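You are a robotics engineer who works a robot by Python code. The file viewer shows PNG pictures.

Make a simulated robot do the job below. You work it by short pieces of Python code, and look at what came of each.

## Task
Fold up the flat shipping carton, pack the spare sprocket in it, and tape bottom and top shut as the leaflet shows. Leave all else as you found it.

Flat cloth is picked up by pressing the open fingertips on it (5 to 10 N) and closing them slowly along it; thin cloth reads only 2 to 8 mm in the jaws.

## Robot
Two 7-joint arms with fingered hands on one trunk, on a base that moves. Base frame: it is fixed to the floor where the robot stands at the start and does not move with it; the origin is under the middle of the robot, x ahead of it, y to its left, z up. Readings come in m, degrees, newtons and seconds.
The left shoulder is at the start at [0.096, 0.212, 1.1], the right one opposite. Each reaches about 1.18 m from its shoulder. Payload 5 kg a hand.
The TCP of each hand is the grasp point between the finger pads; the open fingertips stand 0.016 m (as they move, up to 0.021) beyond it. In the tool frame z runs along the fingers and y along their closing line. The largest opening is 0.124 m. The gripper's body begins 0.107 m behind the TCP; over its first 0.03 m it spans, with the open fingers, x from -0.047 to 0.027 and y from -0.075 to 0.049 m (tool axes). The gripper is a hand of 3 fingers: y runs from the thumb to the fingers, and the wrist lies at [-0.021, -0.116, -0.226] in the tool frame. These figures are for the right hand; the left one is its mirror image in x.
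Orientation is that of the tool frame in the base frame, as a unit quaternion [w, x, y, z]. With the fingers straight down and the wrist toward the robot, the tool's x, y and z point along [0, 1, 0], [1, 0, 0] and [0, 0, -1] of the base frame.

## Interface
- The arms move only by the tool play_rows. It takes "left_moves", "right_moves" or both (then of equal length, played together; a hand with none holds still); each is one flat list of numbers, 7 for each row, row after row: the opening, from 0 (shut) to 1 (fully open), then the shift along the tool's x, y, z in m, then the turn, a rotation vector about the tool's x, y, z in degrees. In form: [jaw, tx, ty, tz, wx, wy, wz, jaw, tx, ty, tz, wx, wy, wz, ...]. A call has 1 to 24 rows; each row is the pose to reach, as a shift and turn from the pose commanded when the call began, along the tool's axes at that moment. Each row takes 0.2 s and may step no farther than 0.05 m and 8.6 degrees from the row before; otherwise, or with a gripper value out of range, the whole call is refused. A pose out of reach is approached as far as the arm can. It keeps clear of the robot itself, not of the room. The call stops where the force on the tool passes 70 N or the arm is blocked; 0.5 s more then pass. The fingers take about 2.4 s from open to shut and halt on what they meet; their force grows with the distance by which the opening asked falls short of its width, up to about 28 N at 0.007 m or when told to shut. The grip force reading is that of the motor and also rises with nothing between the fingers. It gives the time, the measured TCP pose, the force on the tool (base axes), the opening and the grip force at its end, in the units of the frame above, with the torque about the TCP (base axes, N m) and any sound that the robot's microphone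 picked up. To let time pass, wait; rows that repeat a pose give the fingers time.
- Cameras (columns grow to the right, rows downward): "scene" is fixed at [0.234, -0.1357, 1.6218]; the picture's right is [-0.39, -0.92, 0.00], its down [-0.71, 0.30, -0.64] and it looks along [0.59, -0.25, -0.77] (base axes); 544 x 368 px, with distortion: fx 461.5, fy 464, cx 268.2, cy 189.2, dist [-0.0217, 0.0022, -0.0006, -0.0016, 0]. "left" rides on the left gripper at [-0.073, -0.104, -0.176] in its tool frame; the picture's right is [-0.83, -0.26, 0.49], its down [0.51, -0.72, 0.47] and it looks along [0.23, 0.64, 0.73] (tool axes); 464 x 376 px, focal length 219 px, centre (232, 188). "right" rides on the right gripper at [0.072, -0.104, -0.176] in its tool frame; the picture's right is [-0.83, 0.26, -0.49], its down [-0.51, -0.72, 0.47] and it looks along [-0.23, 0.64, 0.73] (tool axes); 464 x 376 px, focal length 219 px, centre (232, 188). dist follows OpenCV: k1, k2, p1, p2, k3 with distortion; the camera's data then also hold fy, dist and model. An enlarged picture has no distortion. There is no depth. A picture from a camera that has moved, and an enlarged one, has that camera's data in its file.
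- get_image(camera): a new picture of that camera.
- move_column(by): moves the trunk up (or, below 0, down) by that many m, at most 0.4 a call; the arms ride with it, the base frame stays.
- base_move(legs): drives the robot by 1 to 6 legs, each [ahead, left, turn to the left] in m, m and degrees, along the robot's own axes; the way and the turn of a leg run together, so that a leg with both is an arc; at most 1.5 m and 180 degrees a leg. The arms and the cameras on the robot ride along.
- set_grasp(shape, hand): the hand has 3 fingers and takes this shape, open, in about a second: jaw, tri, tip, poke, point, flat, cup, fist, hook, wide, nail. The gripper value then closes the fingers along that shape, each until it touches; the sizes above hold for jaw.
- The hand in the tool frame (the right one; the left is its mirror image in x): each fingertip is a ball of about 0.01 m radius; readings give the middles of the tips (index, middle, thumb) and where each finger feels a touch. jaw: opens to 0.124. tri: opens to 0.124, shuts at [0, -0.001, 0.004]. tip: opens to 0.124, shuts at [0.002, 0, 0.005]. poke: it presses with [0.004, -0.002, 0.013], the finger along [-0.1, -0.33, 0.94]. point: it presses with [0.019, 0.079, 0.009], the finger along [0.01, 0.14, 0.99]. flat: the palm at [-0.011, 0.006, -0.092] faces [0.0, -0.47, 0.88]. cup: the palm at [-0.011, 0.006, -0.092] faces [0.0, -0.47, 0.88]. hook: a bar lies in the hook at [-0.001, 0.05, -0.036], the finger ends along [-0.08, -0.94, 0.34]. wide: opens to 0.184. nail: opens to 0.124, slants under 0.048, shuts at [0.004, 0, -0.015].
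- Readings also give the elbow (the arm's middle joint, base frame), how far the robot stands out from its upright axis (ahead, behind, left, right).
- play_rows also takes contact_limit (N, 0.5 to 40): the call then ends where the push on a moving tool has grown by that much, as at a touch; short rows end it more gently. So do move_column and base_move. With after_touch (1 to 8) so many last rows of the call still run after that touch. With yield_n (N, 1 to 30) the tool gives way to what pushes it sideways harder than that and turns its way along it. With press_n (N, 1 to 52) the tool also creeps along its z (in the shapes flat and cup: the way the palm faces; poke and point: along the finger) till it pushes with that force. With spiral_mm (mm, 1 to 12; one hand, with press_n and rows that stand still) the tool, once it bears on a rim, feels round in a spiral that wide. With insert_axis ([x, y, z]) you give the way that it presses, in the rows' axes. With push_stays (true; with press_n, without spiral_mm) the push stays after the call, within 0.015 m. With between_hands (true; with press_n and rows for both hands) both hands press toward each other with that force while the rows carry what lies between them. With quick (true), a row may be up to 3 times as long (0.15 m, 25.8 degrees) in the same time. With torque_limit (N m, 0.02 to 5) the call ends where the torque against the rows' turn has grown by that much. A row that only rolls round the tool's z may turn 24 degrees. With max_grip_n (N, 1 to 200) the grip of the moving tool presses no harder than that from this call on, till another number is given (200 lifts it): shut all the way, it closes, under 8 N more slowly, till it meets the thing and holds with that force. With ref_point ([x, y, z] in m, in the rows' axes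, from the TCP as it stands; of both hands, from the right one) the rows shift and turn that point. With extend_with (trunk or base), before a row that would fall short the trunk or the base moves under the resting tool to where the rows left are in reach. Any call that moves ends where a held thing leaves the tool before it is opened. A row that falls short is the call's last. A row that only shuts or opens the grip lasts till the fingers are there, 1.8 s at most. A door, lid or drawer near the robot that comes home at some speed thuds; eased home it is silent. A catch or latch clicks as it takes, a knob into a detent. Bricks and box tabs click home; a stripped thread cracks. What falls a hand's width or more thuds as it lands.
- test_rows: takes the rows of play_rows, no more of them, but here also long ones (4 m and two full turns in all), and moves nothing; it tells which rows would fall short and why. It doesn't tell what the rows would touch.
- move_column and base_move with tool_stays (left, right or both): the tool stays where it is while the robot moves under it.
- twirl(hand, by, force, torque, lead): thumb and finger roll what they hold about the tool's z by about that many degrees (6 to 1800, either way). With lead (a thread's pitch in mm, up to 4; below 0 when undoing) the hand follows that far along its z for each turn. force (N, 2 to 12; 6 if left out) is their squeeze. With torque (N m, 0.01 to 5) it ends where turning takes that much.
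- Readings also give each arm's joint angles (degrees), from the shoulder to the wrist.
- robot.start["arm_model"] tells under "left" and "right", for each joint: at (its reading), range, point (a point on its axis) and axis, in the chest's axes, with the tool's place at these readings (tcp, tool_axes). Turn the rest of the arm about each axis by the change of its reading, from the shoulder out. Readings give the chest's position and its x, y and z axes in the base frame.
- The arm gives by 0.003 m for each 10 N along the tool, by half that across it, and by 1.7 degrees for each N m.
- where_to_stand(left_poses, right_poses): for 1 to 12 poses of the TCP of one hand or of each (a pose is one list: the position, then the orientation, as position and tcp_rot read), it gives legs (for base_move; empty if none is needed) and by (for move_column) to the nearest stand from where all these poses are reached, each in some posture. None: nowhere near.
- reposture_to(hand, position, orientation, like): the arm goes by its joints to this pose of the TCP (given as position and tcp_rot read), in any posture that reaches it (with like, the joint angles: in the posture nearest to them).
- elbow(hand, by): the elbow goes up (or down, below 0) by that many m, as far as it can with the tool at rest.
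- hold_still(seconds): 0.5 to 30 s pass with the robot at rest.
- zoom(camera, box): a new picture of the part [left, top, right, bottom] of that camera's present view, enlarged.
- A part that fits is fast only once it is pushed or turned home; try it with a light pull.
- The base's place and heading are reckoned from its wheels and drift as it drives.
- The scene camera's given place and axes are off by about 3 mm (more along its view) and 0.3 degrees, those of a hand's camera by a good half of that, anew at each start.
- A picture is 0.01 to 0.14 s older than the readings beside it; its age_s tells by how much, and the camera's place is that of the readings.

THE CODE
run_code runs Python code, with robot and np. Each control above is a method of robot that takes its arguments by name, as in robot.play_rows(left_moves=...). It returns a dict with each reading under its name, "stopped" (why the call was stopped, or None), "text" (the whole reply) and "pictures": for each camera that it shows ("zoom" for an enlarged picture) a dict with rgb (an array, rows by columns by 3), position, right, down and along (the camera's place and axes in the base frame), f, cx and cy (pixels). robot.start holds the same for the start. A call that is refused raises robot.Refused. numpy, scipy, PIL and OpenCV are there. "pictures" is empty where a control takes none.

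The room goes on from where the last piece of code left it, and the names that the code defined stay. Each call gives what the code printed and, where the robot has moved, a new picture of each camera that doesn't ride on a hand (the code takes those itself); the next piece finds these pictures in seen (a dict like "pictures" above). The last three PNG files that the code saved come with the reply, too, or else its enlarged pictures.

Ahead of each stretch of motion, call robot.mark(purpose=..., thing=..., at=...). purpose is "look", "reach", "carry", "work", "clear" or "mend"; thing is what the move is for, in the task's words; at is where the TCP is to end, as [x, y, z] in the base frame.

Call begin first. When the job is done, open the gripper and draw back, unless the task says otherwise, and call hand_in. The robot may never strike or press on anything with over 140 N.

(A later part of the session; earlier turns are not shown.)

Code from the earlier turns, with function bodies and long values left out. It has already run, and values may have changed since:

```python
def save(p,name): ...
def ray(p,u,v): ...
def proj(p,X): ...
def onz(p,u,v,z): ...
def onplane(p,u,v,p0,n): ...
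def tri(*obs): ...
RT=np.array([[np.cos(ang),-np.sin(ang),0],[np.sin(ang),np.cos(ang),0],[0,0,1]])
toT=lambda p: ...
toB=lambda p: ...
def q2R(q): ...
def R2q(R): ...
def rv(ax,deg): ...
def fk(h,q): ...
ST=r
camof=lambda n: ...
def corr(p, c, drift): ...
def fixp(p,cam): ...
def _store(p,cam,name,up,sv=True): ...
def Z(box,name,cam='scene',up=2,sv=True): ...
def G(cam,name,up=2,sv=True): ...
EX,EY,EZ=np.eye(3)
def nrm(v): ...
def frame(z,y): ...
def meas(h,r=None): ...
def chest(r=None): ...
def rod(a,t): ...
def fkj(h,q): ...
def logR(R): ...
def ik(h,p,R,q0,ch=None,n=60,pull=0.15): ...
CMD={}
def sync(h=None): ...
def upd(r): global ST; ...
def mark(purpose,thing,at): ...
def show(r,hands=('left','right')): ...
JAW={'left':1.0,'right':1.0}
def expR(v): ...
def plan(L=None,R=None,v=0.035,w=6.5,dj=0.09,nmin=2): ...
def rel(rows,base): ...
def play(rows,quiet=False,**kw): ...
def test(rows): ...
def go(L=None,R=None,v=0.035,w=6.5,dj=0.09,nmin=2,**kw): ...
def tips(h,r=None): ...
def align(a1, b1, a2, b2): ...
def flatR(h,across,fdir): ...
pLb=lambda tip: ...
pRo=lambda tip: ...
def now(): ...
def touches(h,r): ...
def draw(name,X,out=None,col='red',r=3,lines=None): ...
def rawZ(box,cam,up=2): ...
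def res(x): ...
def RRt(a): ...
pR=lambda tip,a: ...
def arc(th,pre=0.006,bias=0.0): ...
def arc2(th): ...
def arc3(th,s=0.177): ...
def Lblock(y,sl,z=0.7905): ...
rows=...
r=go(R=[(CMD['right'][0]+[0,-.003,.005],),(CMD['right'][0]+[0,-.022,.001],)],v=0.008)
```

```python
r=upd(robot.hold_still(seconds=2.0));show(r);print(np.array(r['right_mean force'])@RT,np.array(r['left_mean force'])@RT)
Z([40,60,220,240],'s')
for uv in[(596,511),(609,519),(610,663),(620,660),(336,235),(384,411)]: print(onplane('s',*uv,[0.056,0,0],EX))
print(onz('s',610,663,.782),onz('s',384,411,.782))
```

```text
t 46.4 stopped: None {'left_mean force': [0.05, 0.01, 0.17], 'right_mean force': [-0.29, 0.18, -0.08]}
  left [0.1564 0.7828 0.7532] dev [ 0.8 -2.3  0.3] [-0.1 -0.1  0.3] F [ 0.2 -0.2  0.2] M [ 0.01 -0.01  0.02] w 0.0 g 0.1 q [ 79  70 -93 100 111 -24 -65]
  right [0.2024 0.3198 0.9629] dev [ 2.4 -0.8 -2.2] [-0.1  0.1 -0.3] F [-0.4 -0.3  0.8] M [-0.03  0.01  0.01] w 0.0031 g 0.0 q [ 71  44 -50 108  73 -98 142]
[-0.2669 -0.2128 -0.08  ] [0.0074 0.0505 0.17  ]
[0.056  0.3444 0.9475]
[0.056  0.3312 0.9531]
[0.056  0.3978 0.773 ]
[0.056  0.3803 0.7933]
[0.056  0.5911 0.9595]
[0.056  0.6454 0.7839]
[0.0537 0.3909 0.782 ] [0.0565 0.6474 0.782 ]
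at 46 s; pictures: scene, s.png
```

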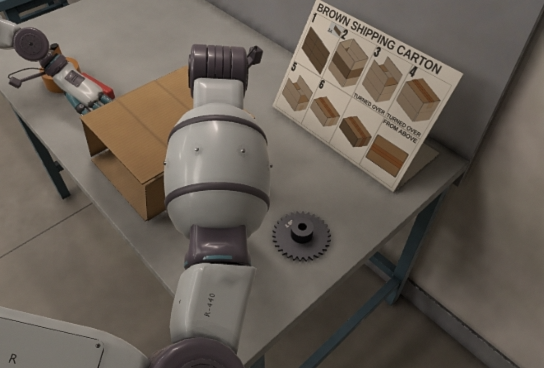

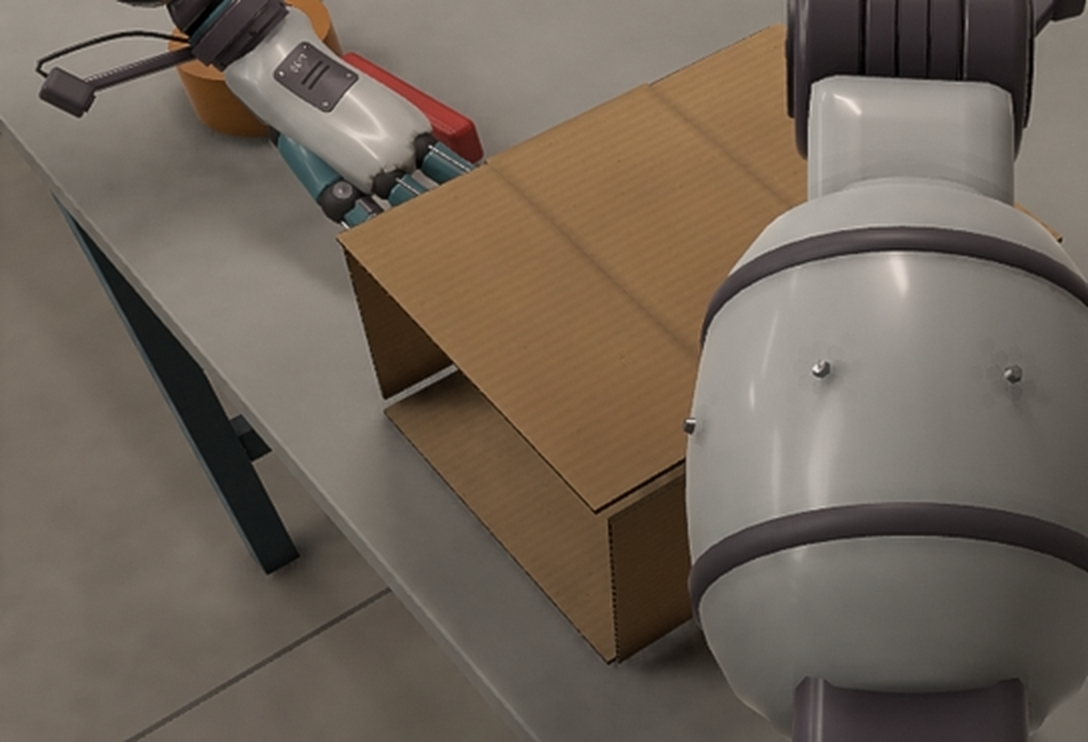

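```python
def gunpose(roller,t,beta,off=np.array([0.2085,0.038,-0.008])):
    t=nrm(t);R=rv(np.cross(EZ,t),beta)@frame(np.cross(t,EZ),t);return np.array(roller)-R@off,R
def follow(h,poses,q0,ch=None,sub=4):
    out=[];q=np.array(q0,float)
    for i,(p,R) in enumerate(poses):
        if i==0: q,e,m,js=ik(h,p,R,q,ch,n=80)
        else:
            p0,R0=poses[i-1]
            for f in np.arange(1,sub+1)/sub: q,e,m,js=ik(h,p0+(p-p0)*f,expR(f*logR(R@R0.T))@R0,q,ch,n=20)
        out.append((q,e,m,js))
    return out
def rep(o):
    for q,e,m,js in o: print('    ',q.round(0),'err %.3f m %d'%(e,m),'elb',js[3].round(2),'wr',js[5].round(2))
for psi in(45,60,90):
  for top in(0.972,0.885):
    t=np.array([np.sin(np.radians(psi)),np.cos(np.radians(psi)),0]);c=np.array([.22,.5,top])
    ps=[(np.array([.199,.89,.8]),frame(-EZ,[.98,.2,0])),gunpose(c-.145*t-.05*EZ,t,-35),gunpose(c-.13*t+.012*EZ,t,0),gunpose(c+.13*t+.012*EZ,t,30),gunpose(c+.145*t-.05*EZ,t,65),gunpose(c+.145*t-.05*EZ,t,15)]
    print(psi,top);rep(follow('left',ps,ST['left_joint angles']))
```

```text
45 0.972
     [ 62.  73. -67. 108.  33. -50.  67.] err 0.000 m 35 elb [-0.27  1.11  1.18] wr [0.08 0.89 1.03]
     [ 23.  16. -61. 129. -86. -50. 135.] err 0.000 m 15 elb [-0.36  0.77  0.83] wr [-0.2   0.39  0.99]
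     [ 28.   4. -41. 143. -37. -66. 117.] err 0.000 m 1 elb [-0.31  0.68  0.83] wr [-0.13  0.45  1.17]
     [ 46.  15.  -2. 118.  20. -69. 117.] err 0.000 m 26 elb [-0.17  0.78  0.9 ] wr [0.13 0.72 1.22]
     [ 50.  17.   5.  94.  41. -73. 124.] err 0.000 m 39 elb [-0.14  0.8   0.92] wr [0.24 0.83 1.14]
     [ 37.  14.  -5. 120.  11. -53. 109.] err 0.000 m 23 elb [-0.24  0.77  0.86] wr [0.1  0.69 1.14]
45 0.885
     [ 62.  73. -67. 108.  33. -50.  67.] err 0.000 m 35 elb [-0.27  1.11  1.18] wr [0.08 0.89 1.03]
     [ 21.  19. -63. 119. -97. -52. 150.] err 0.000 m 21 elb [-0.38  0.79  0.84] wr [-0.2   0.39  0.9 ]
     [ 18.   7. -39. 137. -43. -52. 124.] err 0.000 m 6 elb [-0.39  0.7   0.82] wr [-0.13  0.45  1.08]
     [ 39.  15.  -3. 115.  19. -58. 116.] err 0.000 m 29 elb [-0.22  0.78  0.87] wr [0.13 0.72 1.14]
     [ 46.  16.   4.  89.  42. -65. 119.] err 0.000 m 38 elb [-0.17  0.79  0.9 ] wr [0.24 0.83 1.05]
     [ 30.  12.  -5. 115.  10. -42. 106.] err 0.000 m 28 elb [-0.28  0.76  0.84] wr [0.1  0.69 1.06]
60 0.972
     [ 62.  73. -67. 108.  33. -50.  67.] err 0.000 m 35 elb [-0.27  1.11  1.18] wr [0.08 0.89 1.03]
     [ 10.  26. -48. 138. -84. -26. 144.] err 0.000 m 6 elb [-0.46  0.85  0.86] wr [-0.22  0.5   0.99]
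     [ 26.  15. -30. 144.  -9. -58. 111.] err 0.085 m 0 elb [-0.33  0.77  0.84] wr [-0.11  0.54  1.14]
     [ 52.  21.  -7. 108.  39. -62. 109.] err 0.000 m 35 elb [-0.13  0.83  0.94] wr [0.19 0.73 1.22]
     [ 60.  23.  -9.  78.  59. -68. 114.] err 0.000 m 45 elb [-0.09  0.84  0.98] wr [0.33 0.81 1.14]
     [ 42.  22. -10. 112.  33. -46. 101.] err 0.000 m 31 elb [-0.2   0.84  0.9 ] wr [0.15 0.71 1.14]
60 0.885
     [ 62.  73. -67. 108.  33. -50.  67.] err 0.000 m 35 elb [-0.27  1.11  1.18] wr [0.08 0.89 1.03]
     [  16.   33.  -58.  128. -101.  -38.  166.] err 0.000 m 5 elb [-0.41  0.9   0.88] wr [-0.22  0.5   0.9 ]
     [ 17.  20. -31. 143. -17. -43. 117.] err 0.000 m 1 elb [-0.4   0.81  0.84] wr [-0.13  0.55  1.08]
     [ 46.  23. -10. 105.  40. -52. 107.] err 0.000 m 38 elb [-0.18  0.84  0.92] wr [0.19 0.73 1.14]
     [ 57.  22. -11.  73.  61. -61. 107.] err 0.000 m 44 elb [-0.11  0.83  0.96] wr [0.33 0.81 1.05]
     [ 37.  22. -11. 107.  34. -37.  95.] err 0.000 m 36 elb [-0.24  0.83  0.88] wr [0.15 0.71 1.06]
90 0.972
     [ 62.  73. -67. 108.  33. -50.  67.] err 0.000 m 35 elb [-0.27  1.11  1.18] wr [0.08 0.89 1.03]
     [  67.   73.  -98.  138. -114.  -45.  172.] err 0.273 m 0 elb [-0.27  1.11  1.18] wr [-0.15  0.73  1.  ]
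     [ 45.  68. -40. 143.   8. -13. 148.] err 0.000 m 1 elb [-0.29  1.1   1.13] wr [-0.06  0.72  1.17]
     [ 90.  45. -67.  87. 110. -29.  78.] err 0.000 m 54 elb [-0.05  0.97  1.18] wr [0.31 0.72 1.22]
     [ 88.  21. -51.  42. 105. -65.  81.] err 0.000 m 40 elb [0.03 0.8  1.14] wr [0.47 0.72 1.14]
     [ 62.  36. -35.  93.  90. -35.  65.] err 0.000 m 50 elb [-0.11  0.92  1.02] wr [0.26 0.72 1.14]
90 0.885
     [ 62.  73. -67. 108.  33. -50.  67.] err 0.000 m 35 elb [-0.27  1.11  1.18] wr [0.08 0.89 1.03]
     [ -5.  38. -16. 128. -23.  32. 112.] err 0.000 m 16 elb [-0.53  0.95  0.94] wr [-0.16  0.72  0.9 ]
     [ 27.  60. -32. 137.  28.  -8. 115.] err 0.000 m 6 elb [-0.33  1.07  1.05] wr [-0.06  0.72  1.08]
     [ 79.  42. -60.  84. 108. -30.  70.] err 0.000 m 55 elb [-0.06  0.95  1.12] wr [0.31 0.72 1.14]
     [ 85.  16. -47.  32. 103. -65.  71.] err 0.000 m 29 elb [0.03 0.76 1.12] wr [0.47 0.72 1.05]
     [ 55.  31. -30.  88.  93. -36.  53.] err 0.000 m 53 elb [-0.13  0.89  0.97] wr [0.26 0.72 1.06]
at 46 s; pictures: none, as the robot has not moved
```

```python
c0,C0=chest();print(c0)
for dy,dx in((0,0),(0.15,-0.03)):
  ch=(c0+[dx,dy,0],C0)
  for psi in(0,-20):
   for top in(0.972,0.885):
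    t=np.array([np.sin(np.radians(psi)),np.cos(np.radians(psi)),0]);c=np.array([.27,.5,top])
    ps=[(np.array([.199,.89,.8]),frame(-EZ,[.98,.2,0])),(np.array([.199,.89,1.1]),frame(-EZ,[.98,.2,0])),gunpose(c-.145*t+.12*EZ,t,-45),gunpose(c-.145*t-.05*EZ,t,-35),gunpose(c-.13*t+.012*EZ,t,0),gunpose(c+.13*t+.012*EZ,t,30),gunpose(c+.145*t-.05*EZ,t,65),gunpose(c+.145*t-.05*EZ,t,15)]
    print(dy,psi,top);rep(follow('right',ps,ST['right_joint angles'],ch))
```

```text
[-0.4213  0.4533  1.3086]
0 0 0.972
     [ 79. -19. -87.  61.  22. -74.  74.] err 0.000 m 4 elb [-0.03  0.42  1.07] wr [0.09 0.85 1.03]
     [112. -17. -88.  73.  54. -84.  79.] err 0.000 m 6 elb [0.04 0.41 1.31] wr [0.09 0.85 1.33]
     [ 93.  74. -90. 122. -77. -42.  99.] err 0.000 m 21 elb [-0.26 -0.21  1.25] wr [0.05 0.08 1.15]
     [ 71.  68. -80. 115. -91. -41.  95.] err 0.000 m 29 elb [-0.25 -0.19  1.17] wr [0.05 0.1  1.02]
     [ 98.  62. -87. 128. -16. -28.   6.] err 0.000 m 15 elb [-0.16 -0.17  1.24] wr [0.05 0.22 1.21]
     [103.  12. -88. 109.  14. -65. -37.] err 0.000 m 34 elb [0.06 0.17 1.24] wr [0.05 0.61 1.26]
     [ 96.  -9. -93.  85.  19. -77. -66.] err 0.000 m 13 elb [0.05 0.35 1.18] wr [0.05 0.79 1.16]
     [ 80.  16. -73. 113.  -2. -57. -39.] err 0.000 m 31 elb [-0.    0.13  1.07] wr [0.05 0.56 1.18]
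0 0 0.885
     [ 79. -19. -87.  61.  22. -74.  74.] err 0.000 m 4 elb [-0.03  0.42  1.07] wr [0.09 0.85 1.03]
     [112. -17. -88.  73.  54. -84.  79.] err 0.000 m 6 elb [0.04 0.41 1.31] wr [0.09 0.85 1.33]
     [ 87.  71. -94. 117. -85. -50. 103.] err 0.000 m 26 elb [-0.24 -0.2   1.22] wr [0.05 0.08 1.06]
     [ 67.  64. -83. 107. -99. -47.  99.] err 0.000 m 36 elb [-0.24 -0.17  1.13] wr [0.05 0.1  0.94]
     [ 84.  60. -83. 125. -32. -27.  13.] err 0.000 m 19 elb [-0.17 -0.16  1.19] wr [0.05 0.22 1.13]
     [ 94.  12. -89. 107.   5. -63. -37.] err 0.000 m 34 elb [0.05 0.17 1.16] wr [0.05 0.61 1.17]
     [ 85.  -9. -91.  80.   8. -74. -69.] err 0.000 m 13 elb [0.01 0.35 1.09] wr [0.05 0.79 1.07]
     [ 69.  16. -71. 109. -11. -50. -42.] err 0.000 m 34 elb [-0.05  0.14  1.  ] wr [0.05 0.56 1.1 ]
0 -20 0.972
     [ 79. -19. -87.  61.  22. -74.  74.] err 0.000 m 4 elb [-0.03  0.42  1.07] wr [0.09 0.85 1.03]
     [112. -17. -88.  73.  54. -84.  79.] err 0.000 m 6 elb [0.04 0.41 1.31] wr [0.09 0.85 1.33]
     [  93.   63.  -85.   97. -122.  -38.  153.] err 0.000 m 18 elb [-0.18 -0.17  1.23] wr [0.21 0.03 1.15]
     [  96.   58. -103.   91. -120.  -49.  139.] err 0.000 m 32 elb [-0.14 -0.15  1.22] wr [0.2  0.05 1.02]
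     [ 115.   59. -106.  111. -117.  -14.  114.] err 0.000 m 33 elb [-0.14 -0.15  1.31] wr [0.16 0.16 1.21]
     [  73.   13.  -58.  120. -154.   61.   97.] err 0.000 m 9 elb [-0.02  0.16  1.02] wr [0.03 0.53 1.26]
     [  97.    1.  -96.  107. -161.   71.  110.] err 0.000 m 3 elb [0.06 0.26 1.18] wr [-0.03  0.7   1.16]
     [  58.   15.  -49.  120. -152.   47.   93.] err 0.000 m 12 elb [-0.11  0.14  0.94] wr [0.05 0.48 1.18]
0 -20 0.885
     [ 79. -19. -87.  61.  22. -74.  74.] err 0.000 m 4 elb [-0.03  0.42  1.07] wr [0.09 0.85 1.03]
     [112. -17. -88.  73.  54. -84.  79.] err 0.000 m 6 elb [0.04 0.41 1.31] wr [0.09 0.85 1.33]
     [  90.   60.  -91.   92. -121.  -46.  149.] err 0.000 m 22 elb [-0.16 -0.16  1.2 ] wr [0.21 0.03 1.06]
     [  89.   53. -104.   83. -122.  -56.  138.] err 0.000 m 34 elb [-0.12 -0.13  1.18] wr [0.2  0.05 0.94]
     [ 105.   57. -104.  108. -118.  -18.  108.] err 0.000 m 36 elb [-0.13 -0.15  1.26] wr [0.16 0.16 1.13]
     [  57.    9.  -53.  118. -159.   57.   84.] err 0.000 m 5 elb [-0.11  0.19  0.93] wr [0.03 0.53 1.17]
     [  95.   -1. -105.  103. -164.   66.  118.] err 0.029 m 0 elb [0.05 0.27 1.17] wr [-0.03  0.7   1.07]
     [  46.   12.  -45.  116. -150.   42.   79.] err 0.000 m 14 elb [-0.18  0.16  0.88] wr [0.05 0.48 1.1 ]
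0.15 0 0.972
     [ 80.   0. -86.  81.  24. -75.  73.] err 0.000 m 23 elb [-0.02  0.42  1.06] wr [0.09 0.85 1.03]
     [111.   1. -87.  91.  54. -84.  78.] err 0.000 m 24 elb [0.04 0.41 1.31] wr [0.09 0.85 1.33]
     [  84.   81.  -79.  108. -101.  -39.  130.] err 0.000 m 35 elb [-0.34 -0.08  1.26] wr [0.05 0.08 1.15]
     [  74.   75.  -81.  102. -110.  -44.  123.] err 0.000 m 41 elb [-0.31 -0.06  1.21] wr [0.05 0.1  1.02]
     [ 96.  75. -85. 119. -47.  -9.  40.] err 0.000 m 24 elb [-0.29 -0.06  1.26] wr [0.05 0.22 1.21]
     [109.  30. -93. 118.  16. -54. -34.] err 0.000 m 26 elb [-0.01  0.17  1.28] wr [0.05 0.61 1.26]
     [ 98.   9. -93. 100.  20. -75. -66.] err 0.000 m 31 elb [0.03 0.35 1.19] wr [0.05 0.79 1.16]
     [ 77.  34. -67. 119.   6. -46. -43.] err 0.000 m 24 elb [-0.09  0.15  1.08] wr [0.05 0.56 1.18]
0.15 0 0.885
     [ 80.   0. -86.  81.  24. -75.  73.] err 0.000 m 23 elb [-0.02  0.42  1.06] wr [0.09 0.85 1.03]
     [111.   1. -87.  91.  54. -84.  78.] err 0.000 m 24 elb [0.04 0.41 1.31] wr [0.09 0.85 1.33]
     [  80.   77.  -84.  104. -104.  -47.  130.] err 0.000 m 40 elb [-0.32 -0.07  1.23] wr [0.05 0.08 1.06]
     [  71.   70.  -85.   94. -112.  -52.  123.] err 0.000 m 48 elb [-0.29 -0.05  1.17] wr [0.05 0.1  0.94]
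     [ 75.  72. -71. 116. -72. -11.  56.] err 0.000 m 27 elb [-0.29 -0.05  1.2 ] wr [0.05 0.22 1.13]
     [100.  30. -94. 116.   6. -53. -33.] err 0.000 m 28 elb [-0.02  0.18  1.21] wr [0.05 0.61 1.17]
     [ 88.   8. -92.  96.  10. -72. -68.] err 0.000 m 31 elb [0.   0.35 1.11] wr [0.05 0.79 1.07]
     [ 67.  32. -66. 115.  -3. -40. -44.] err 0.000 m 28 elb [-0.13  0.16  1.02] wr [0.05 0.56 1.1 ]
0.15 -20 0.972
     [ 80.   0. -86.  81.  24. -75.  73.] err 0.000 m 23 elb [-0.02  0.42  1.06] wr [0.09 0.85 1.03]
     [111.   1. -87.  91.  54. -84.  78.] err 0.000 m 24 elb [0.04 0.41 1.31] wr [0.09 0.85 1.33]
     [ 54.  32.   4.  80. -50.  53.  53.] err 0.000 m 55 elb [-0.19  0.13  0.98] wr [0.21 0.03 1.15]
     [ 48.  31.   0.  74. -46.  59.  33.] err 0.000 m 54 elb [-0.22  0.14  0.95] wr [0.2  0.05 1.02]
     [ 54.  46. -17. 100. -65.  45.  39.] err 0.000 m 44 elb [-0.23  0.05  1.04] wr [0.16 0.16 1.21]
     [  69.   29.  -48.  126. -138.   55.   87.] err 0.000 m 18 elb [-0.11  0.18  1.03] wr [0.03 0.53 1.26]
     [  80.   19.  -79.  120. -163.   71.   89.] err 0.000 m 0 elb [-0.04  0.26  1.07] wr [-0.03  0.7   1.16]
     [  56.   31.  -40.  123. -131.   41.   82.] err 0.000 m 21 elb [-0.18  0.16  0.97] wr [0.05 0.48 1.18]
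0.15 -20 0.885
     [ 80.   0. -86.  81.  24. -75.  73.] err 0.000 m 23 elb [-0.02  0.42  1.06] wr [0.09 0.85 1.03]
     [111.   1. -87.  91.  54. -84.  78.] err 0.000 m 24 elb [0.04 0.41 1.31] wr [0.09 0.85 1.33]
     [  83.   62.  -79.   75. -140.  -54.  172.] err 0.005 m 0 elb [-0.21 -0.02  1.19] wr [0.21 0.03 1.06]
     [  93.   54. -110.   65. -127.  -69.  154.] err 0.000 m 17 elb [-0.16  0.02  1.19] wr [0.2  0.05 0.94]
     [ 117.   63. -119.   97. -138.  -34.  133.] err 0.000 m 25 elb [-0.2  -0.02  1.31] wr [0.16 0.16 1.13]
     [  61.   30.  -50.  123. -143.   47.   84.] err 0.000 m 20 elb [-0.15  0.17  0.99] wr [0.03 0.53 1.17]
     [  69.   19.  -77.  115. -164.   65.   84.] err 0.072 m 0 elb [-0.09  0.26  0.99] wr [-0.03  0.7   1.07]
     [  45.   27.  -36.  119. -128.   37.   68.] err 0.000 m 25 elb [-0.24  0.19  0.92] wr [0.05 0.48 1.1 ]
at 46 s; pictures: none, as the robot has not moved
```

```python
def arc4(th,By,s=0.175):
    t=np.radians(th);d=np.array([0,-np.cos(t),np.sin(t)]);n=np.array([0,-np.sin(t),-np.cos(t)]);a=np.interp(th,[90,140,160],[40,48,52])
    return (pR(np.array([.194,By,0.782])+s*d+0.011*n,a),RRt(a),0.03)
RLc=frame(-EY,-EZ)
sync('right')
Lp=[Lblock(.645,30,.792),Lblock(.628,33,.792),Lblock(.72,50,.85),(np.array([.197,.83,.97]),frame([0,-1,-.7],[0,0,-1]))]
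Rp=[arc4(78,.38,.177),arc4(92,.357,.178),arc4(100,.357,.178),arc4(112,.357,.177)]
rows=plan(L=Lp,R=Rp,v=0.02,w=6);test(rows)
sv=dict(CMD);CMD['right']=arc4(112,.357)[:2]
o=follow('right',[arc4(t,.357)[:2] for t in(112,130,145,160)],ST['right_joint angles']);rep(o);CMD.update(sv)
```

```text
test 39 rows: every row is in reach
left fingertips at the last pose, as now bent (base frame): [[1.465, -0.089, 0.889], [1.453, -0.06, 0.876], [1.469, -0.124, 0.947]]
right fingertips at the last pose, as now bent (base frame): [[0.98, -0.252, 0.952], [0.972, -0.229, 0.952], [0.993, -0.239, 0.971]]
     [ 97.  41. -84. 108.  83. -81. 155.] err 0.000 m 16 elb [-0.04 -0.05  1.21] wr [0.18 0.33 1.2 ]
     [ 97.  34. -87. 105.  80. -82. 160.] err 0.000 m 12 elb [-0.01 -0.01  1.2 ] wr [0.18 0.39 1.18]
     [ 94.  29. -87. 102.  76. -84. 162.] err 0.000 m 10 elb [0.01 0.03 1.18] wr [0.18 0.44 1.15]
     [ 90.  25. -86.  98.  71. -87. 162.] err 0.000 m 9 elb [0.01 0.07 1.14] wr [0.18 0.48 1.11]
at 46 s; pictures: scene
```

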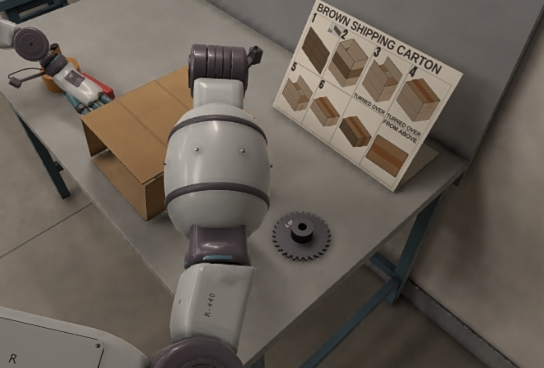

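```python
Lp=[Lblock(.645,30,.792),Lblock(.628,32,.792),Lblock(.634,32,.792),Lblock(.72,42,.84),(np.array([.197,.83,.98]),frame([0,-1,-.7],[0,0,-1]))]
Rp=[arc4(78,.38,.177),arc4(92,.357,.178),arc4(118,.357,.177),arc4(123,.357,.176),arc4(132,.357,.175)]
mark('work','flat shipping carton',Rp[-1][0])
r=go(L=Lp,R=Rp,v=0.028,w=7.5);print(tips('right'),touches('right',r))
Z([20,30,240,240],'s');G('left','l')
```

```text
t 54.0 stopped: None {'right_touch': [[0.0137, 0.0123, 0.0165], None, None], "left joints allow a turn about the tool's z of": [70.0, -100.0], "right joints allow a turn about the tool's z of": [30.0, -360.0]}
  left [0.1962 0.8297 0.9798] dev [-0.8 -0.3 -0.2] [-0.1 -0.4  0.1] F [-0.2  0.2  0.4] M [-0.02 -0.02  0.01] w 0.0 g 0.0 q [104  74 -93 100 103 -72 113]
  right [0.1938 0.4725 0.9337] dev [-4.2  0.9  2.1] [ 0.3 -0.2  0.6] F [-1.  -0.1 -0.5] M [-0.01 -0.03  0.01] w 0.0028 g 0.1 q [  74   28  -59  105   64 -102  153]
[[0.2019 0.4675 0.9221]
 [0.1781 0.4668 0.9232]
 [0.1941 0.4853 0.9398]] [[0.2076, 0.475, 0.9133], None, None]
at 54 s; pictures: scene, s.png, l.png
```

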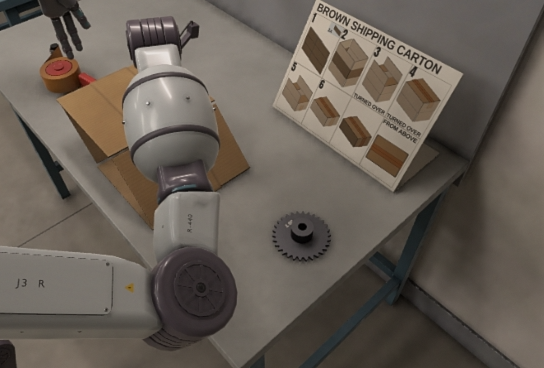

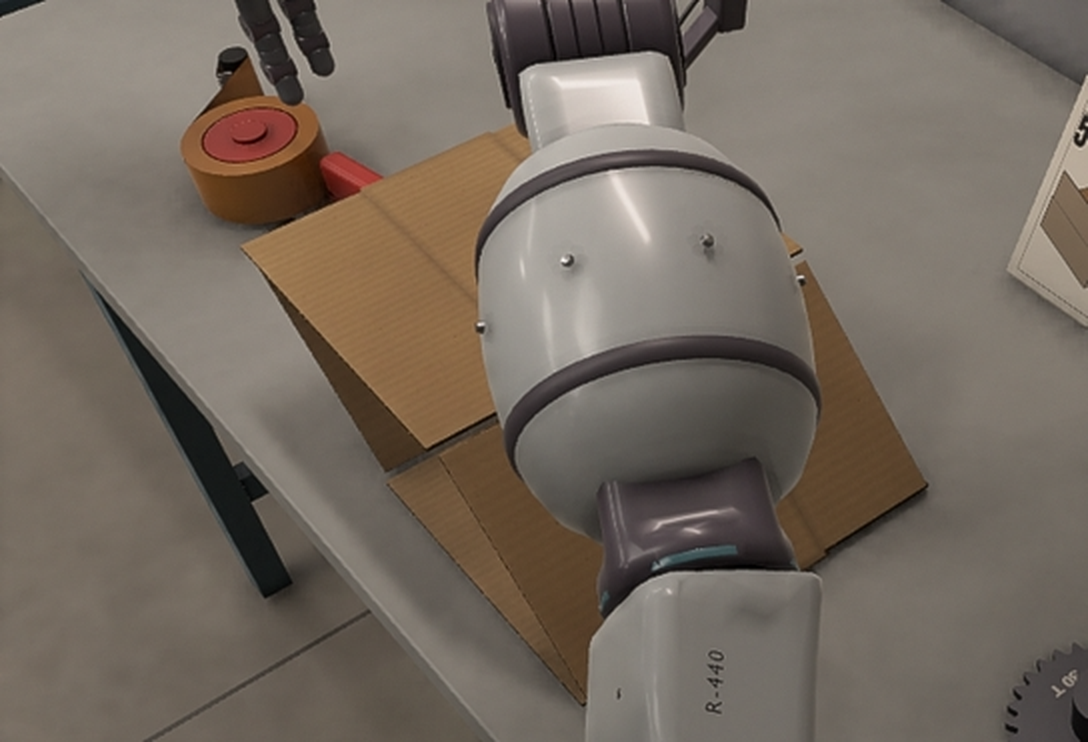

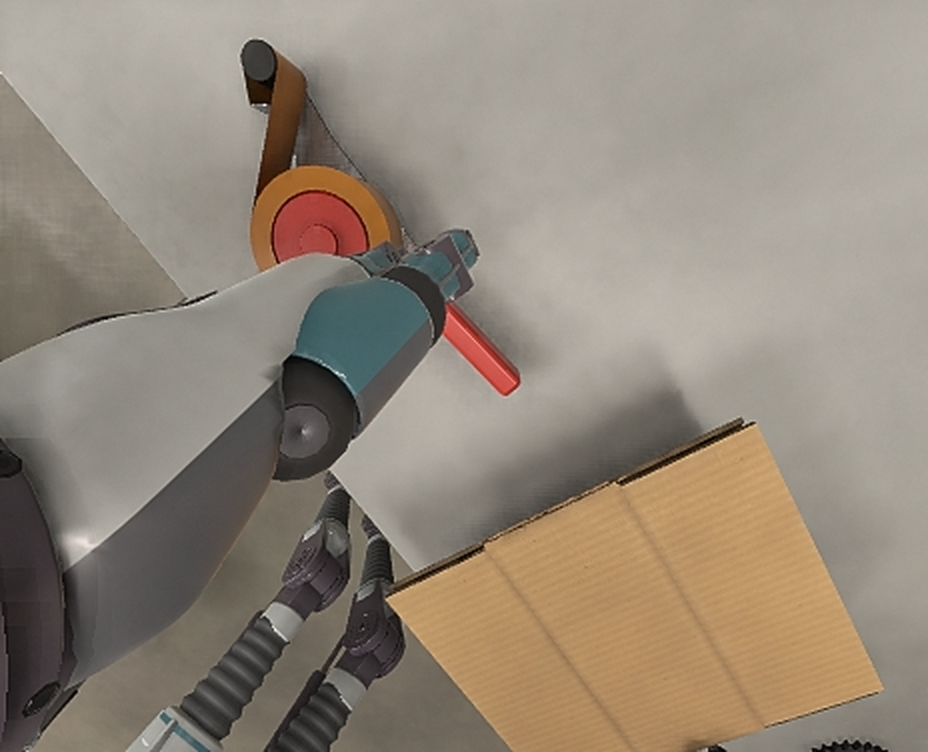

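```python
Z([90,10,230,140],'gunA','left');Z([110,14,165,64],'gunB','left');Z([200,130,280,205],'gunC','left',sv=False)
print(onz('s',583,706,.782),onz('s',928,485,.783),onz('s',387,483,.782))
mark('work','flat shipping carton',arc4(160,.357)[0])
r=go(R=[arc4(146,.357,.173),arc4(160,.357,.172)],v=0.016,w=3,contact_limit=12);print(tips('right'),touches('right',r))
Z([40,60,280,260],'s')
```

```text
[0.0516 0.3593 0.782 ] [0.3357 0.3546 0.783 ] [0.0562 0.6153 0.782 ]
t 56.2 stopped: stopped in row 4 (right hand): the force on the tool changed by as much as was asked; the commanded pose now lies on the row's line, as far along as the tool got {'right_touch': [None, None, [-0.0063, -0.0154, 0.0144]], "right joints allow a turn about the tool's z of": [30.0, -360.0], 'stopped in row 4 (right hand)': "the force on the tool changed by as much as was asked; the commanded pose now lies on the row's line, as far along as the tool got"}
  right [0.1953 0.4935 0.9137] dev [0. 0. 0.] [0. 0. 0.] F [-0.3 -0.1  2. ] M [0.03 0.02 0.04] w 0.0068 g 0.1 q [  74   25  -61  103   61 -102  154]
[[0.2051 0.4864 0.9004]
 [0.1796 0.4875 0.9033]
 [0.1952 0.5066 0.9205]] [None, None, [0.1888, 0.5145, 0.9132]]
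at 56 s; pictures: scene, gunA.png, gunB.png, s.png
```

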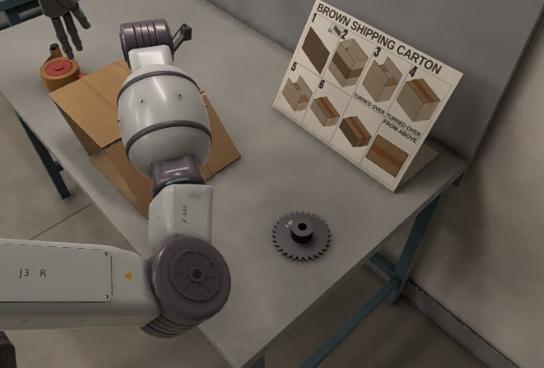

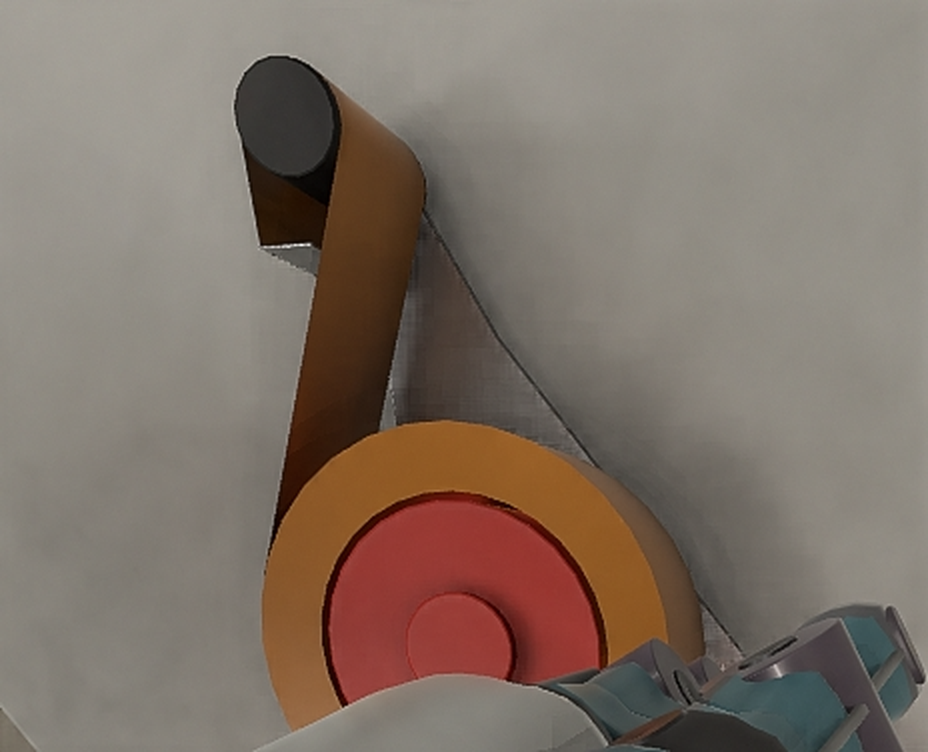

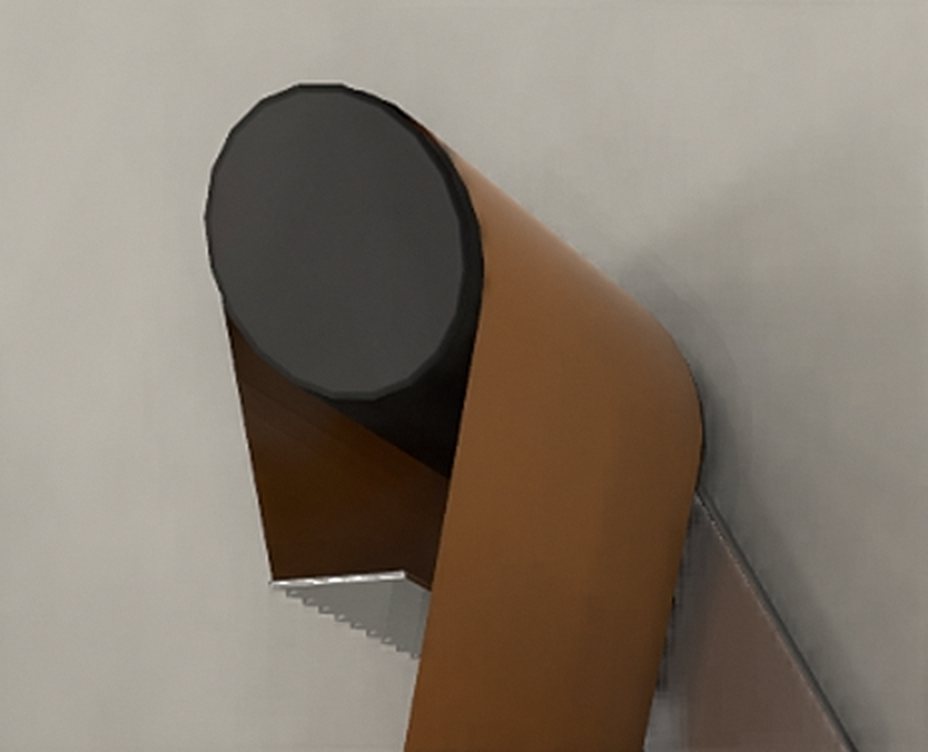

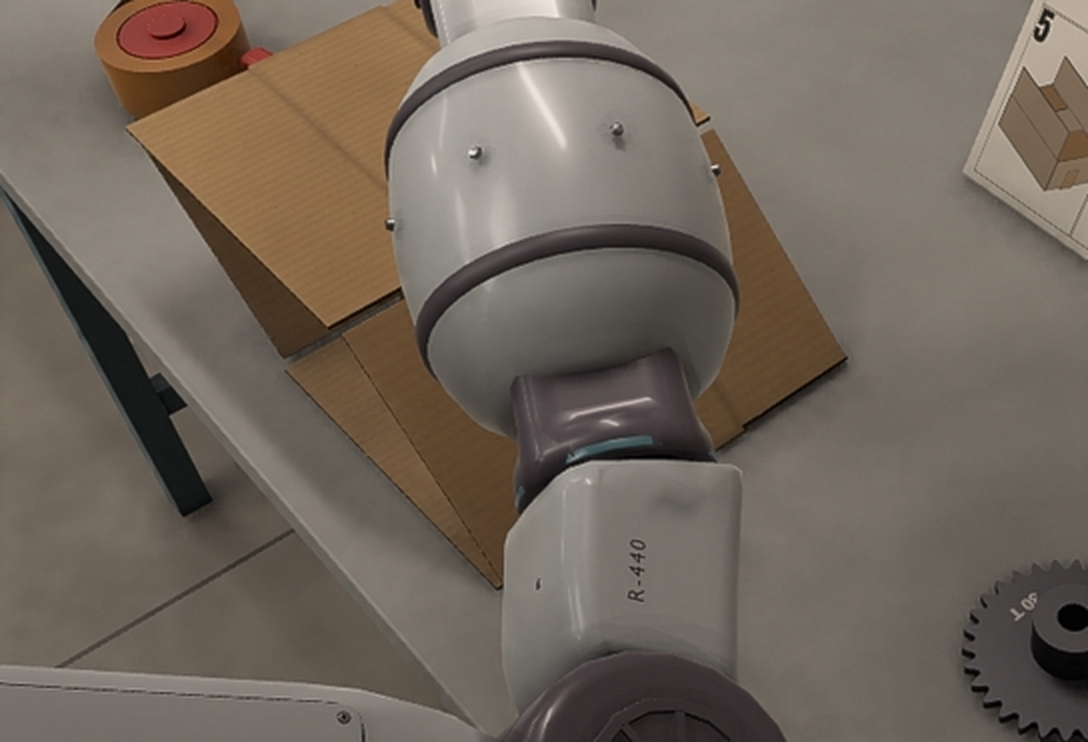

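```python
for i in range(2):
    r=upd(robot.hold_still(seconds=2.0));print(r['time'],np.array(r['right_mean force'])@RT,touches('right',r))
print(onz('s',498,587,.782),onz('s',847,357,.783),onz('s',286,370,.782),onplane('s',329,327,[0.055,0,0],EX),onplane('s',126,127,[0.056,0,0],EX))
for n,(u,v) in {'top':(320,84),'bot':(358,400),'l':(206,220),'r':(466,260),'blade tip':(271,582),'blade root':(405,573)}.items(): print(n,onz('gunB',u,v,.835))
for n,(u,v) in {'l':(262,610),'t':(447,421),'r':(667,640)}.items(): print(n,onz('gunA',u,v,.834))
print('hub',onz('gunA',459,645,.838))
```

```text
58.2 [ 0.1386 -0.0281  2.21  ] [None, None, [0.1913, 0.5168, 0.9127]]
60.2 [0.6638 0.1352 2.74  ] [None, None, [0.1911, 0.5166, 0.913]]
[0.0605 0.3945 0.782 ] [0.3437 0.3986 0.783 ] [0.0551 0.6485 0.782 ] [0.055  0.5124 0.9228] [0.056  0.7937 0.9036]
top [0.2011 1.1034 0.835 ]
bot [0.1876 1.0837 0.835 ]
l [0.1855 1.1019 0.835 ]
r [0.2031 1.086  0.835 ]
blade tip [0.1711 1.0776 0.835 ]
blade root [0.182 1.071 0.835]
l [0.1143 1.0165 0.834 ]
t [0.1844 1.0233 0.834 ]
r [0.1994 0.9513 0.834 ]
hub [0.1541 0.9799 0.838 ]
at 60 s; pictures: scene
```

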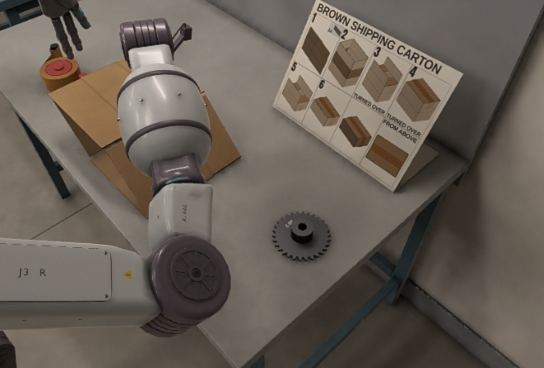

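```python
mark('reach','flat shipping carton',[.198,.70,.872])
r=upd(robot.set_grasp(shape='jaw',hand='left'));JAW['left']=1.0;sync()
By=0.396
def Rwall(th,a,s,j,gap=0.011):
    t=np.radians(th);d=np.array([0,-np.cos(t),np.sin(t)]);n=np.array([0,-np.sin(t),-np.cos(t)]);R_=frame([0,np.cos(np.radians(a)),-np.sin(np.radians(a))],[0,-.3,-1])
    f=np.array([-0.003,0.0105+0.062*j,0.005]);return (np.array([.197,By,0.782])+s*d+gap*n-R_@f,R_,j)
Rp=[Rwall(118,45,.178,.03),Rwall(95,35,.178,.03),Rwall(76,10,.174,.05),Rwall(72,-8,.12,.3,.013),Rwall(72,-10,.04,.72,.016)]
Lp=[(np.array([.198,.82,.97]),frame([0,-1,-.6],-EZ),.9),(np.array([.198,.79,.94]),frame([0,-1,-.4],-EZ),.8),(np.array([.198,.75,.90]),frame([0,-1,-.2],-EZ),.72),(np.array([.198,.715,.88]),frame([0,-1,-.1],-EZ),.72),(np.array([.198,.69,.873]),RLc,.72)]
rows=plan(L=Lp,R=Rp,v=0.03,w=7,dj=.1);test(rows);print(Rp[-1][0])
```

```text
test 16 rows: every row is in reach
left fingertips at the last pose, as now bent (base frame): [[1.238, -0.163, 0.802], [1.23, -0.14, 0.794], [1.238, -0.167, 0.935]]
right fingertips at the last pose, as now bent (base frame): [[0.931, -0.275, 0.857], [0.921, -0.252, 0.858], [0.923, -0.268, 0.881]]
[0.2    0.3539 0.8685]
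at 61 s; pictures: scene
```

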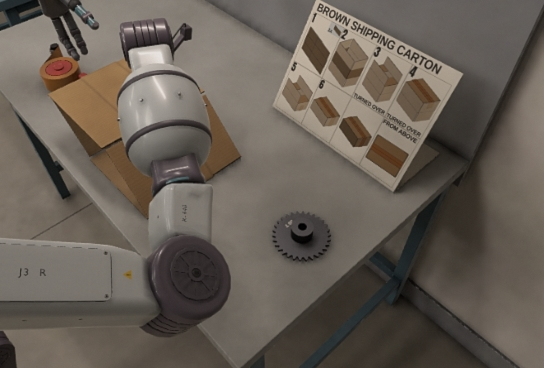

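```python
Rp[-1]=Rwall(72,-10,.05,.72,.016)
Lp=[(np.array([.198,.82,.98]),frame([0,-1,-.6],-EZ),.9),(np.array([.198,.785,.95]),frame([0,-1,-.4],-EZ),.8),(np.array([.198,.74,.915]),frame([0,-1,-.25],-EZ),.72),(np.array([.198,.71,.892]),frame([0,-1,-.15],-EZ),.72),(np.array([.198,.688,.882]),frame([0,-1,-.05],-EZ),.72)]
r=go(L=Lp,R=Rp,v=0.028,w=6.5,dj=.09);print(tips('left'),tips('right'),touches('left',r),touches('right',r),r['left_fingertips'],r['right_fingertips'])
Z([20,30,300,280],'s');G('left','l');G('right','r')
```

```text
t 65.2 stopped: None {"left joints allow a turn about the tool's z of": [200.0, -100.0], "right joints allow a turn about the tool's z of": [100.0, -200.0]}
  left [0.1958 0.6884 0.8821] dev [-2.2  0.4  0.1] [-0.1  0.1 -0. ] F [ 0.5 -0.5  0. ] M [ 0.03  0.02 -0.02] w 0.0894 g 0.2 q [ 83  65 -89  92 134 -52  89]
  right [0.1992 0.3489 0.8758] dev [-0.8 -1.9 -2.2] [-0.2  0.2  0.1] F [-0.4  0.   0.3] M [ 0.   -0.05 -0.02] w 0.0505 g 0.0 q [ 43  38 -31  91 103 -71 104]
[[0.2036 0.6857 0.8275]
 [0.1804 0.6859 0.8281]
 [0.1956 0.682  0.9367]] [[0.2094 0.3599 0.8411]
 [0.1829 0.3607 0.8399]
 [0.1998 0.3468 0.9131]] [] [] [[-0.0079, 0.0544, 0.0054], [0.0153, 0.0538, 0.0052], [0.0003, -0.0548, 0.0037]] [[0.0103, 0.036, 0.0049], [-0.0162, 0.0374, 0.0055], [0.0005, -0.0371, 0.0043]]
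at 66 s; pictures: scene, s.png, l.png, r.png
```

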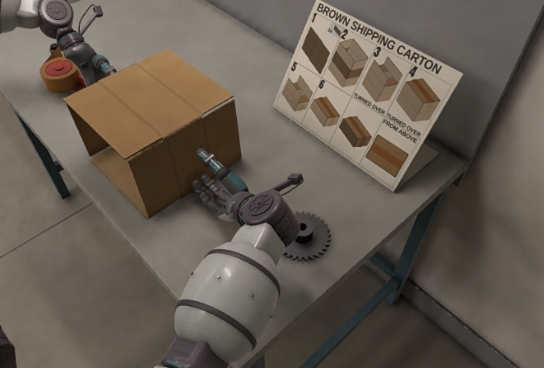

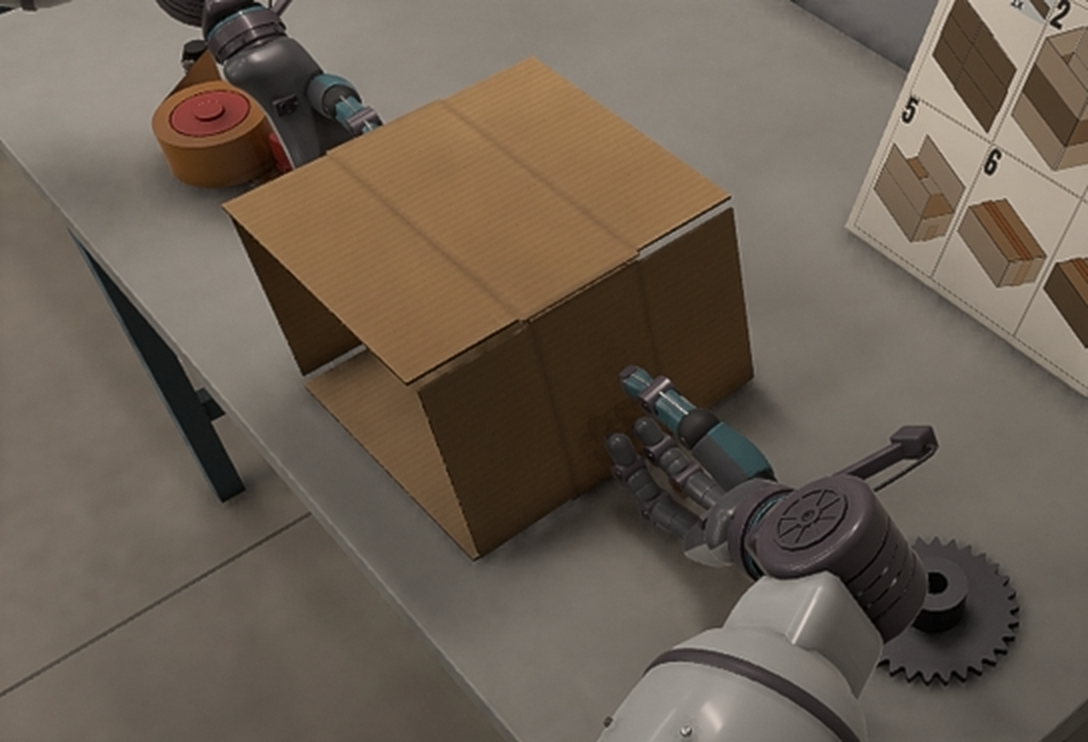

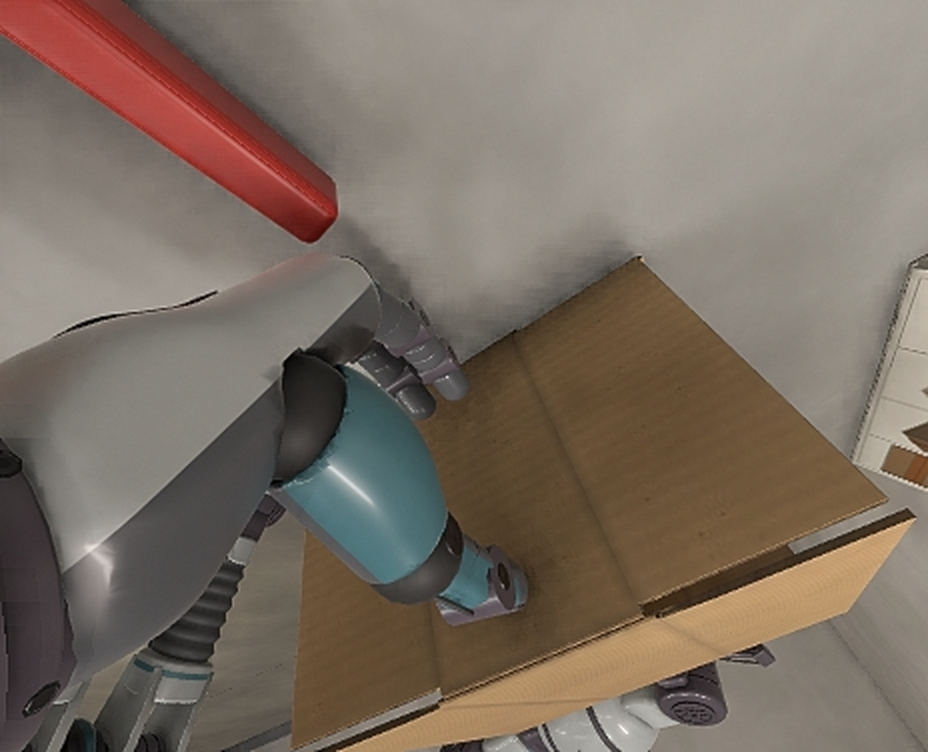

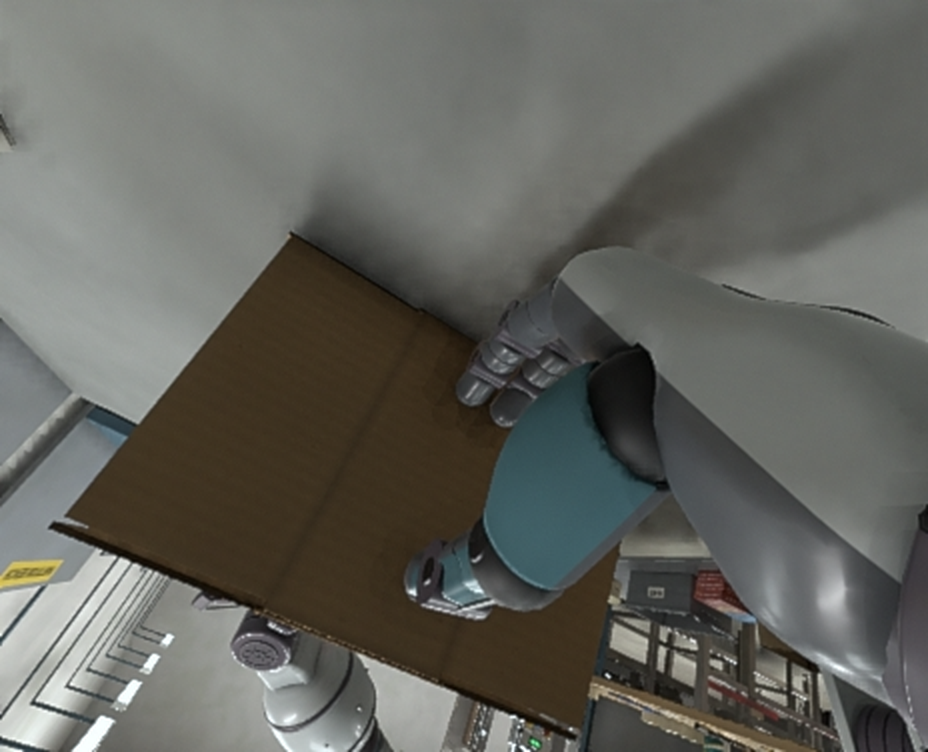

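```python
print('B near',onz('s',476,559,.782),'B far',onz('s',753,377,.783),onz('r',291,236,.783),'A near',onz('s',303,381,.782),'A far',onz('l',640,258,.783))
print('C far',*tri(('s',731,197),('r',49,526)))
print('C crease far',*tri(('s',639,257),('r',263,609)))
print('D far',*tri(('s',534,58),('l',915,518)))
print('D crease far',*tri(('s',443,99),('l',657,617)))
print('D crease near',*tri(('s',328,152),('l',441,705)))
print('C near',onplane('s',409,383,[.057,0,0],EX),'D near',onplane('s',222,207,[.056,0,0],EX))
Z([20,30,300,280],'s2')
```

```text
B near [0.0613 0.3933 0.782 ] B far [0.3421 0.3967 0.783 ] [0.344  0.3967 0.783 ] A near [0.0565 0.654  0.782 ] A far [0.3368 0.6532 0.783 ]
C far [0.345  0.4111 0.9666] [0.0012 0.0012]
C crease far [0.2507 0.4042 0.9655] [0.0005 0.0005]
D far [0.3385 0.665  0.9671] [0.0004 0.0004]
D crease far [0.2492 0.667  0.9666] [0.0015 0.0015]
D crease near [0.1469 0.667  0.9668] [0.0007 0.0007]
C near [0.057  0.3944 0.9783] D near [0.056  0.6703 0.9601]
at 66 s; pictures: s2.png
```

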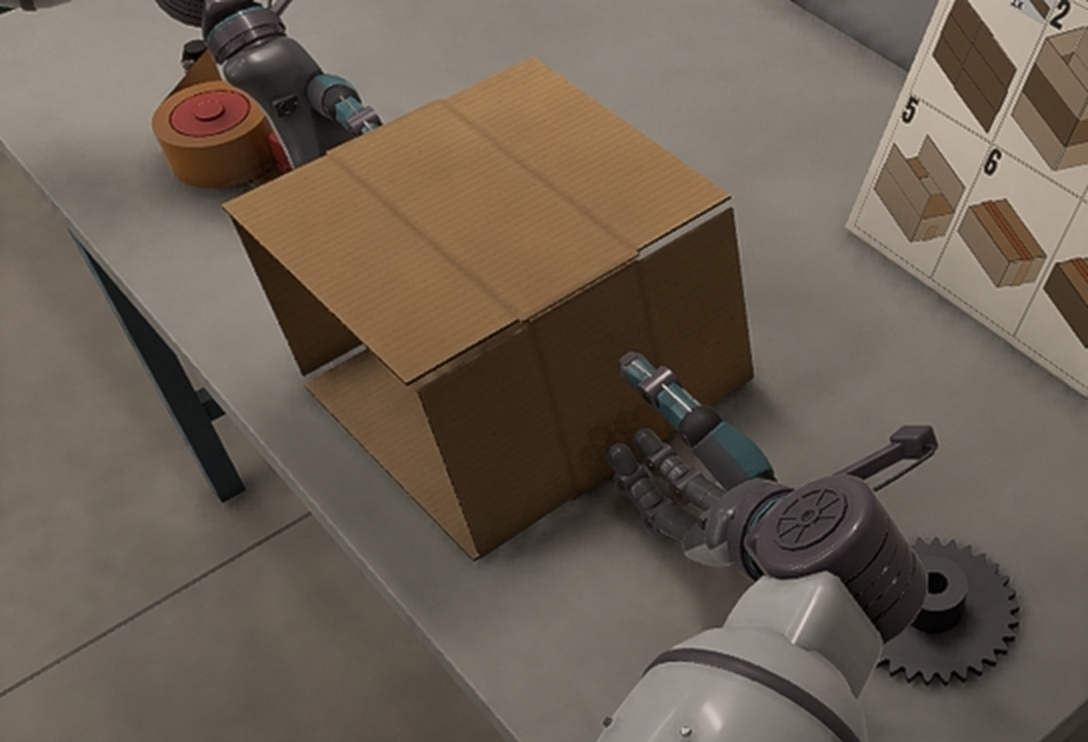

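```python
RRc=frame(EY,-EZ);RLc=frame(-EY,-EZ)
mark('reach','flat shipping carton',[.199,.386,.876])
r=go(L=[(np.array([.198,.681,.878]),RLc,.72),(np.array([.198,.673,.877]),RLc,.72)],R=[(np.array([.2,.378,.877]),RRc,.72),(np.array([.2,.388,.877]),RRc,.72)],v=0.008,w=3)
print(tips('left'),tips('right'),touches('left',r),touches('right',r))
```

```text
t 67.6 stopped: None {'left_touch': [None, [0.0102, 0.0522, 0.0163], [-0.0044, -0.0637, 0.0149]], 'right_touch': [None, [-0.018, 0.0525, 0.0154], [0.0053, -0.0629, 0.0143]], "left joints allow a turn about the tool's z of": [200.0, -100.0], "right joints allow a turn about the tool's z of": [100.0, -250.0]}
  left [0.1973 0.6805 0.8758] dev [-0.7  7.5 -1.2] [ 0.5  0.3 -0. ] F [-0.  11.3  0.2] M [ 0.04  0.01 -0.06] w 0.0886 g 0.0 q [ 81  64 -88  91 136 -52  87]
  right [0.2007 0.383  0.8771] dev [ 0.7 -5.   0.1] [-0.2  0.2  0.2] F [ -0.  -11.4  -1.3] M [0.03 0.05 0.09] w 0.0893 g 0.1 q [ 48  38 -36  96  93 -70 114]
[[0.205  0.6756 0.8213]
 [0.1823 0.6769 0.823 ]
 [0.1978 0.676  0.9312]] [[0.2084 0.3879 0.8229]
 [0.1843 0.3867 0.8229]
 [0.2006 0.3867 0.932 ]] [None, [0.1869, 0.6647, 0.8235], [0.202, 0.6651, 0.9393]] [None, [0.1825, 0.3981, 0.8246], [0.2061, 0.3975, 0.9399]]
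at 68 s; pictures: scene
```

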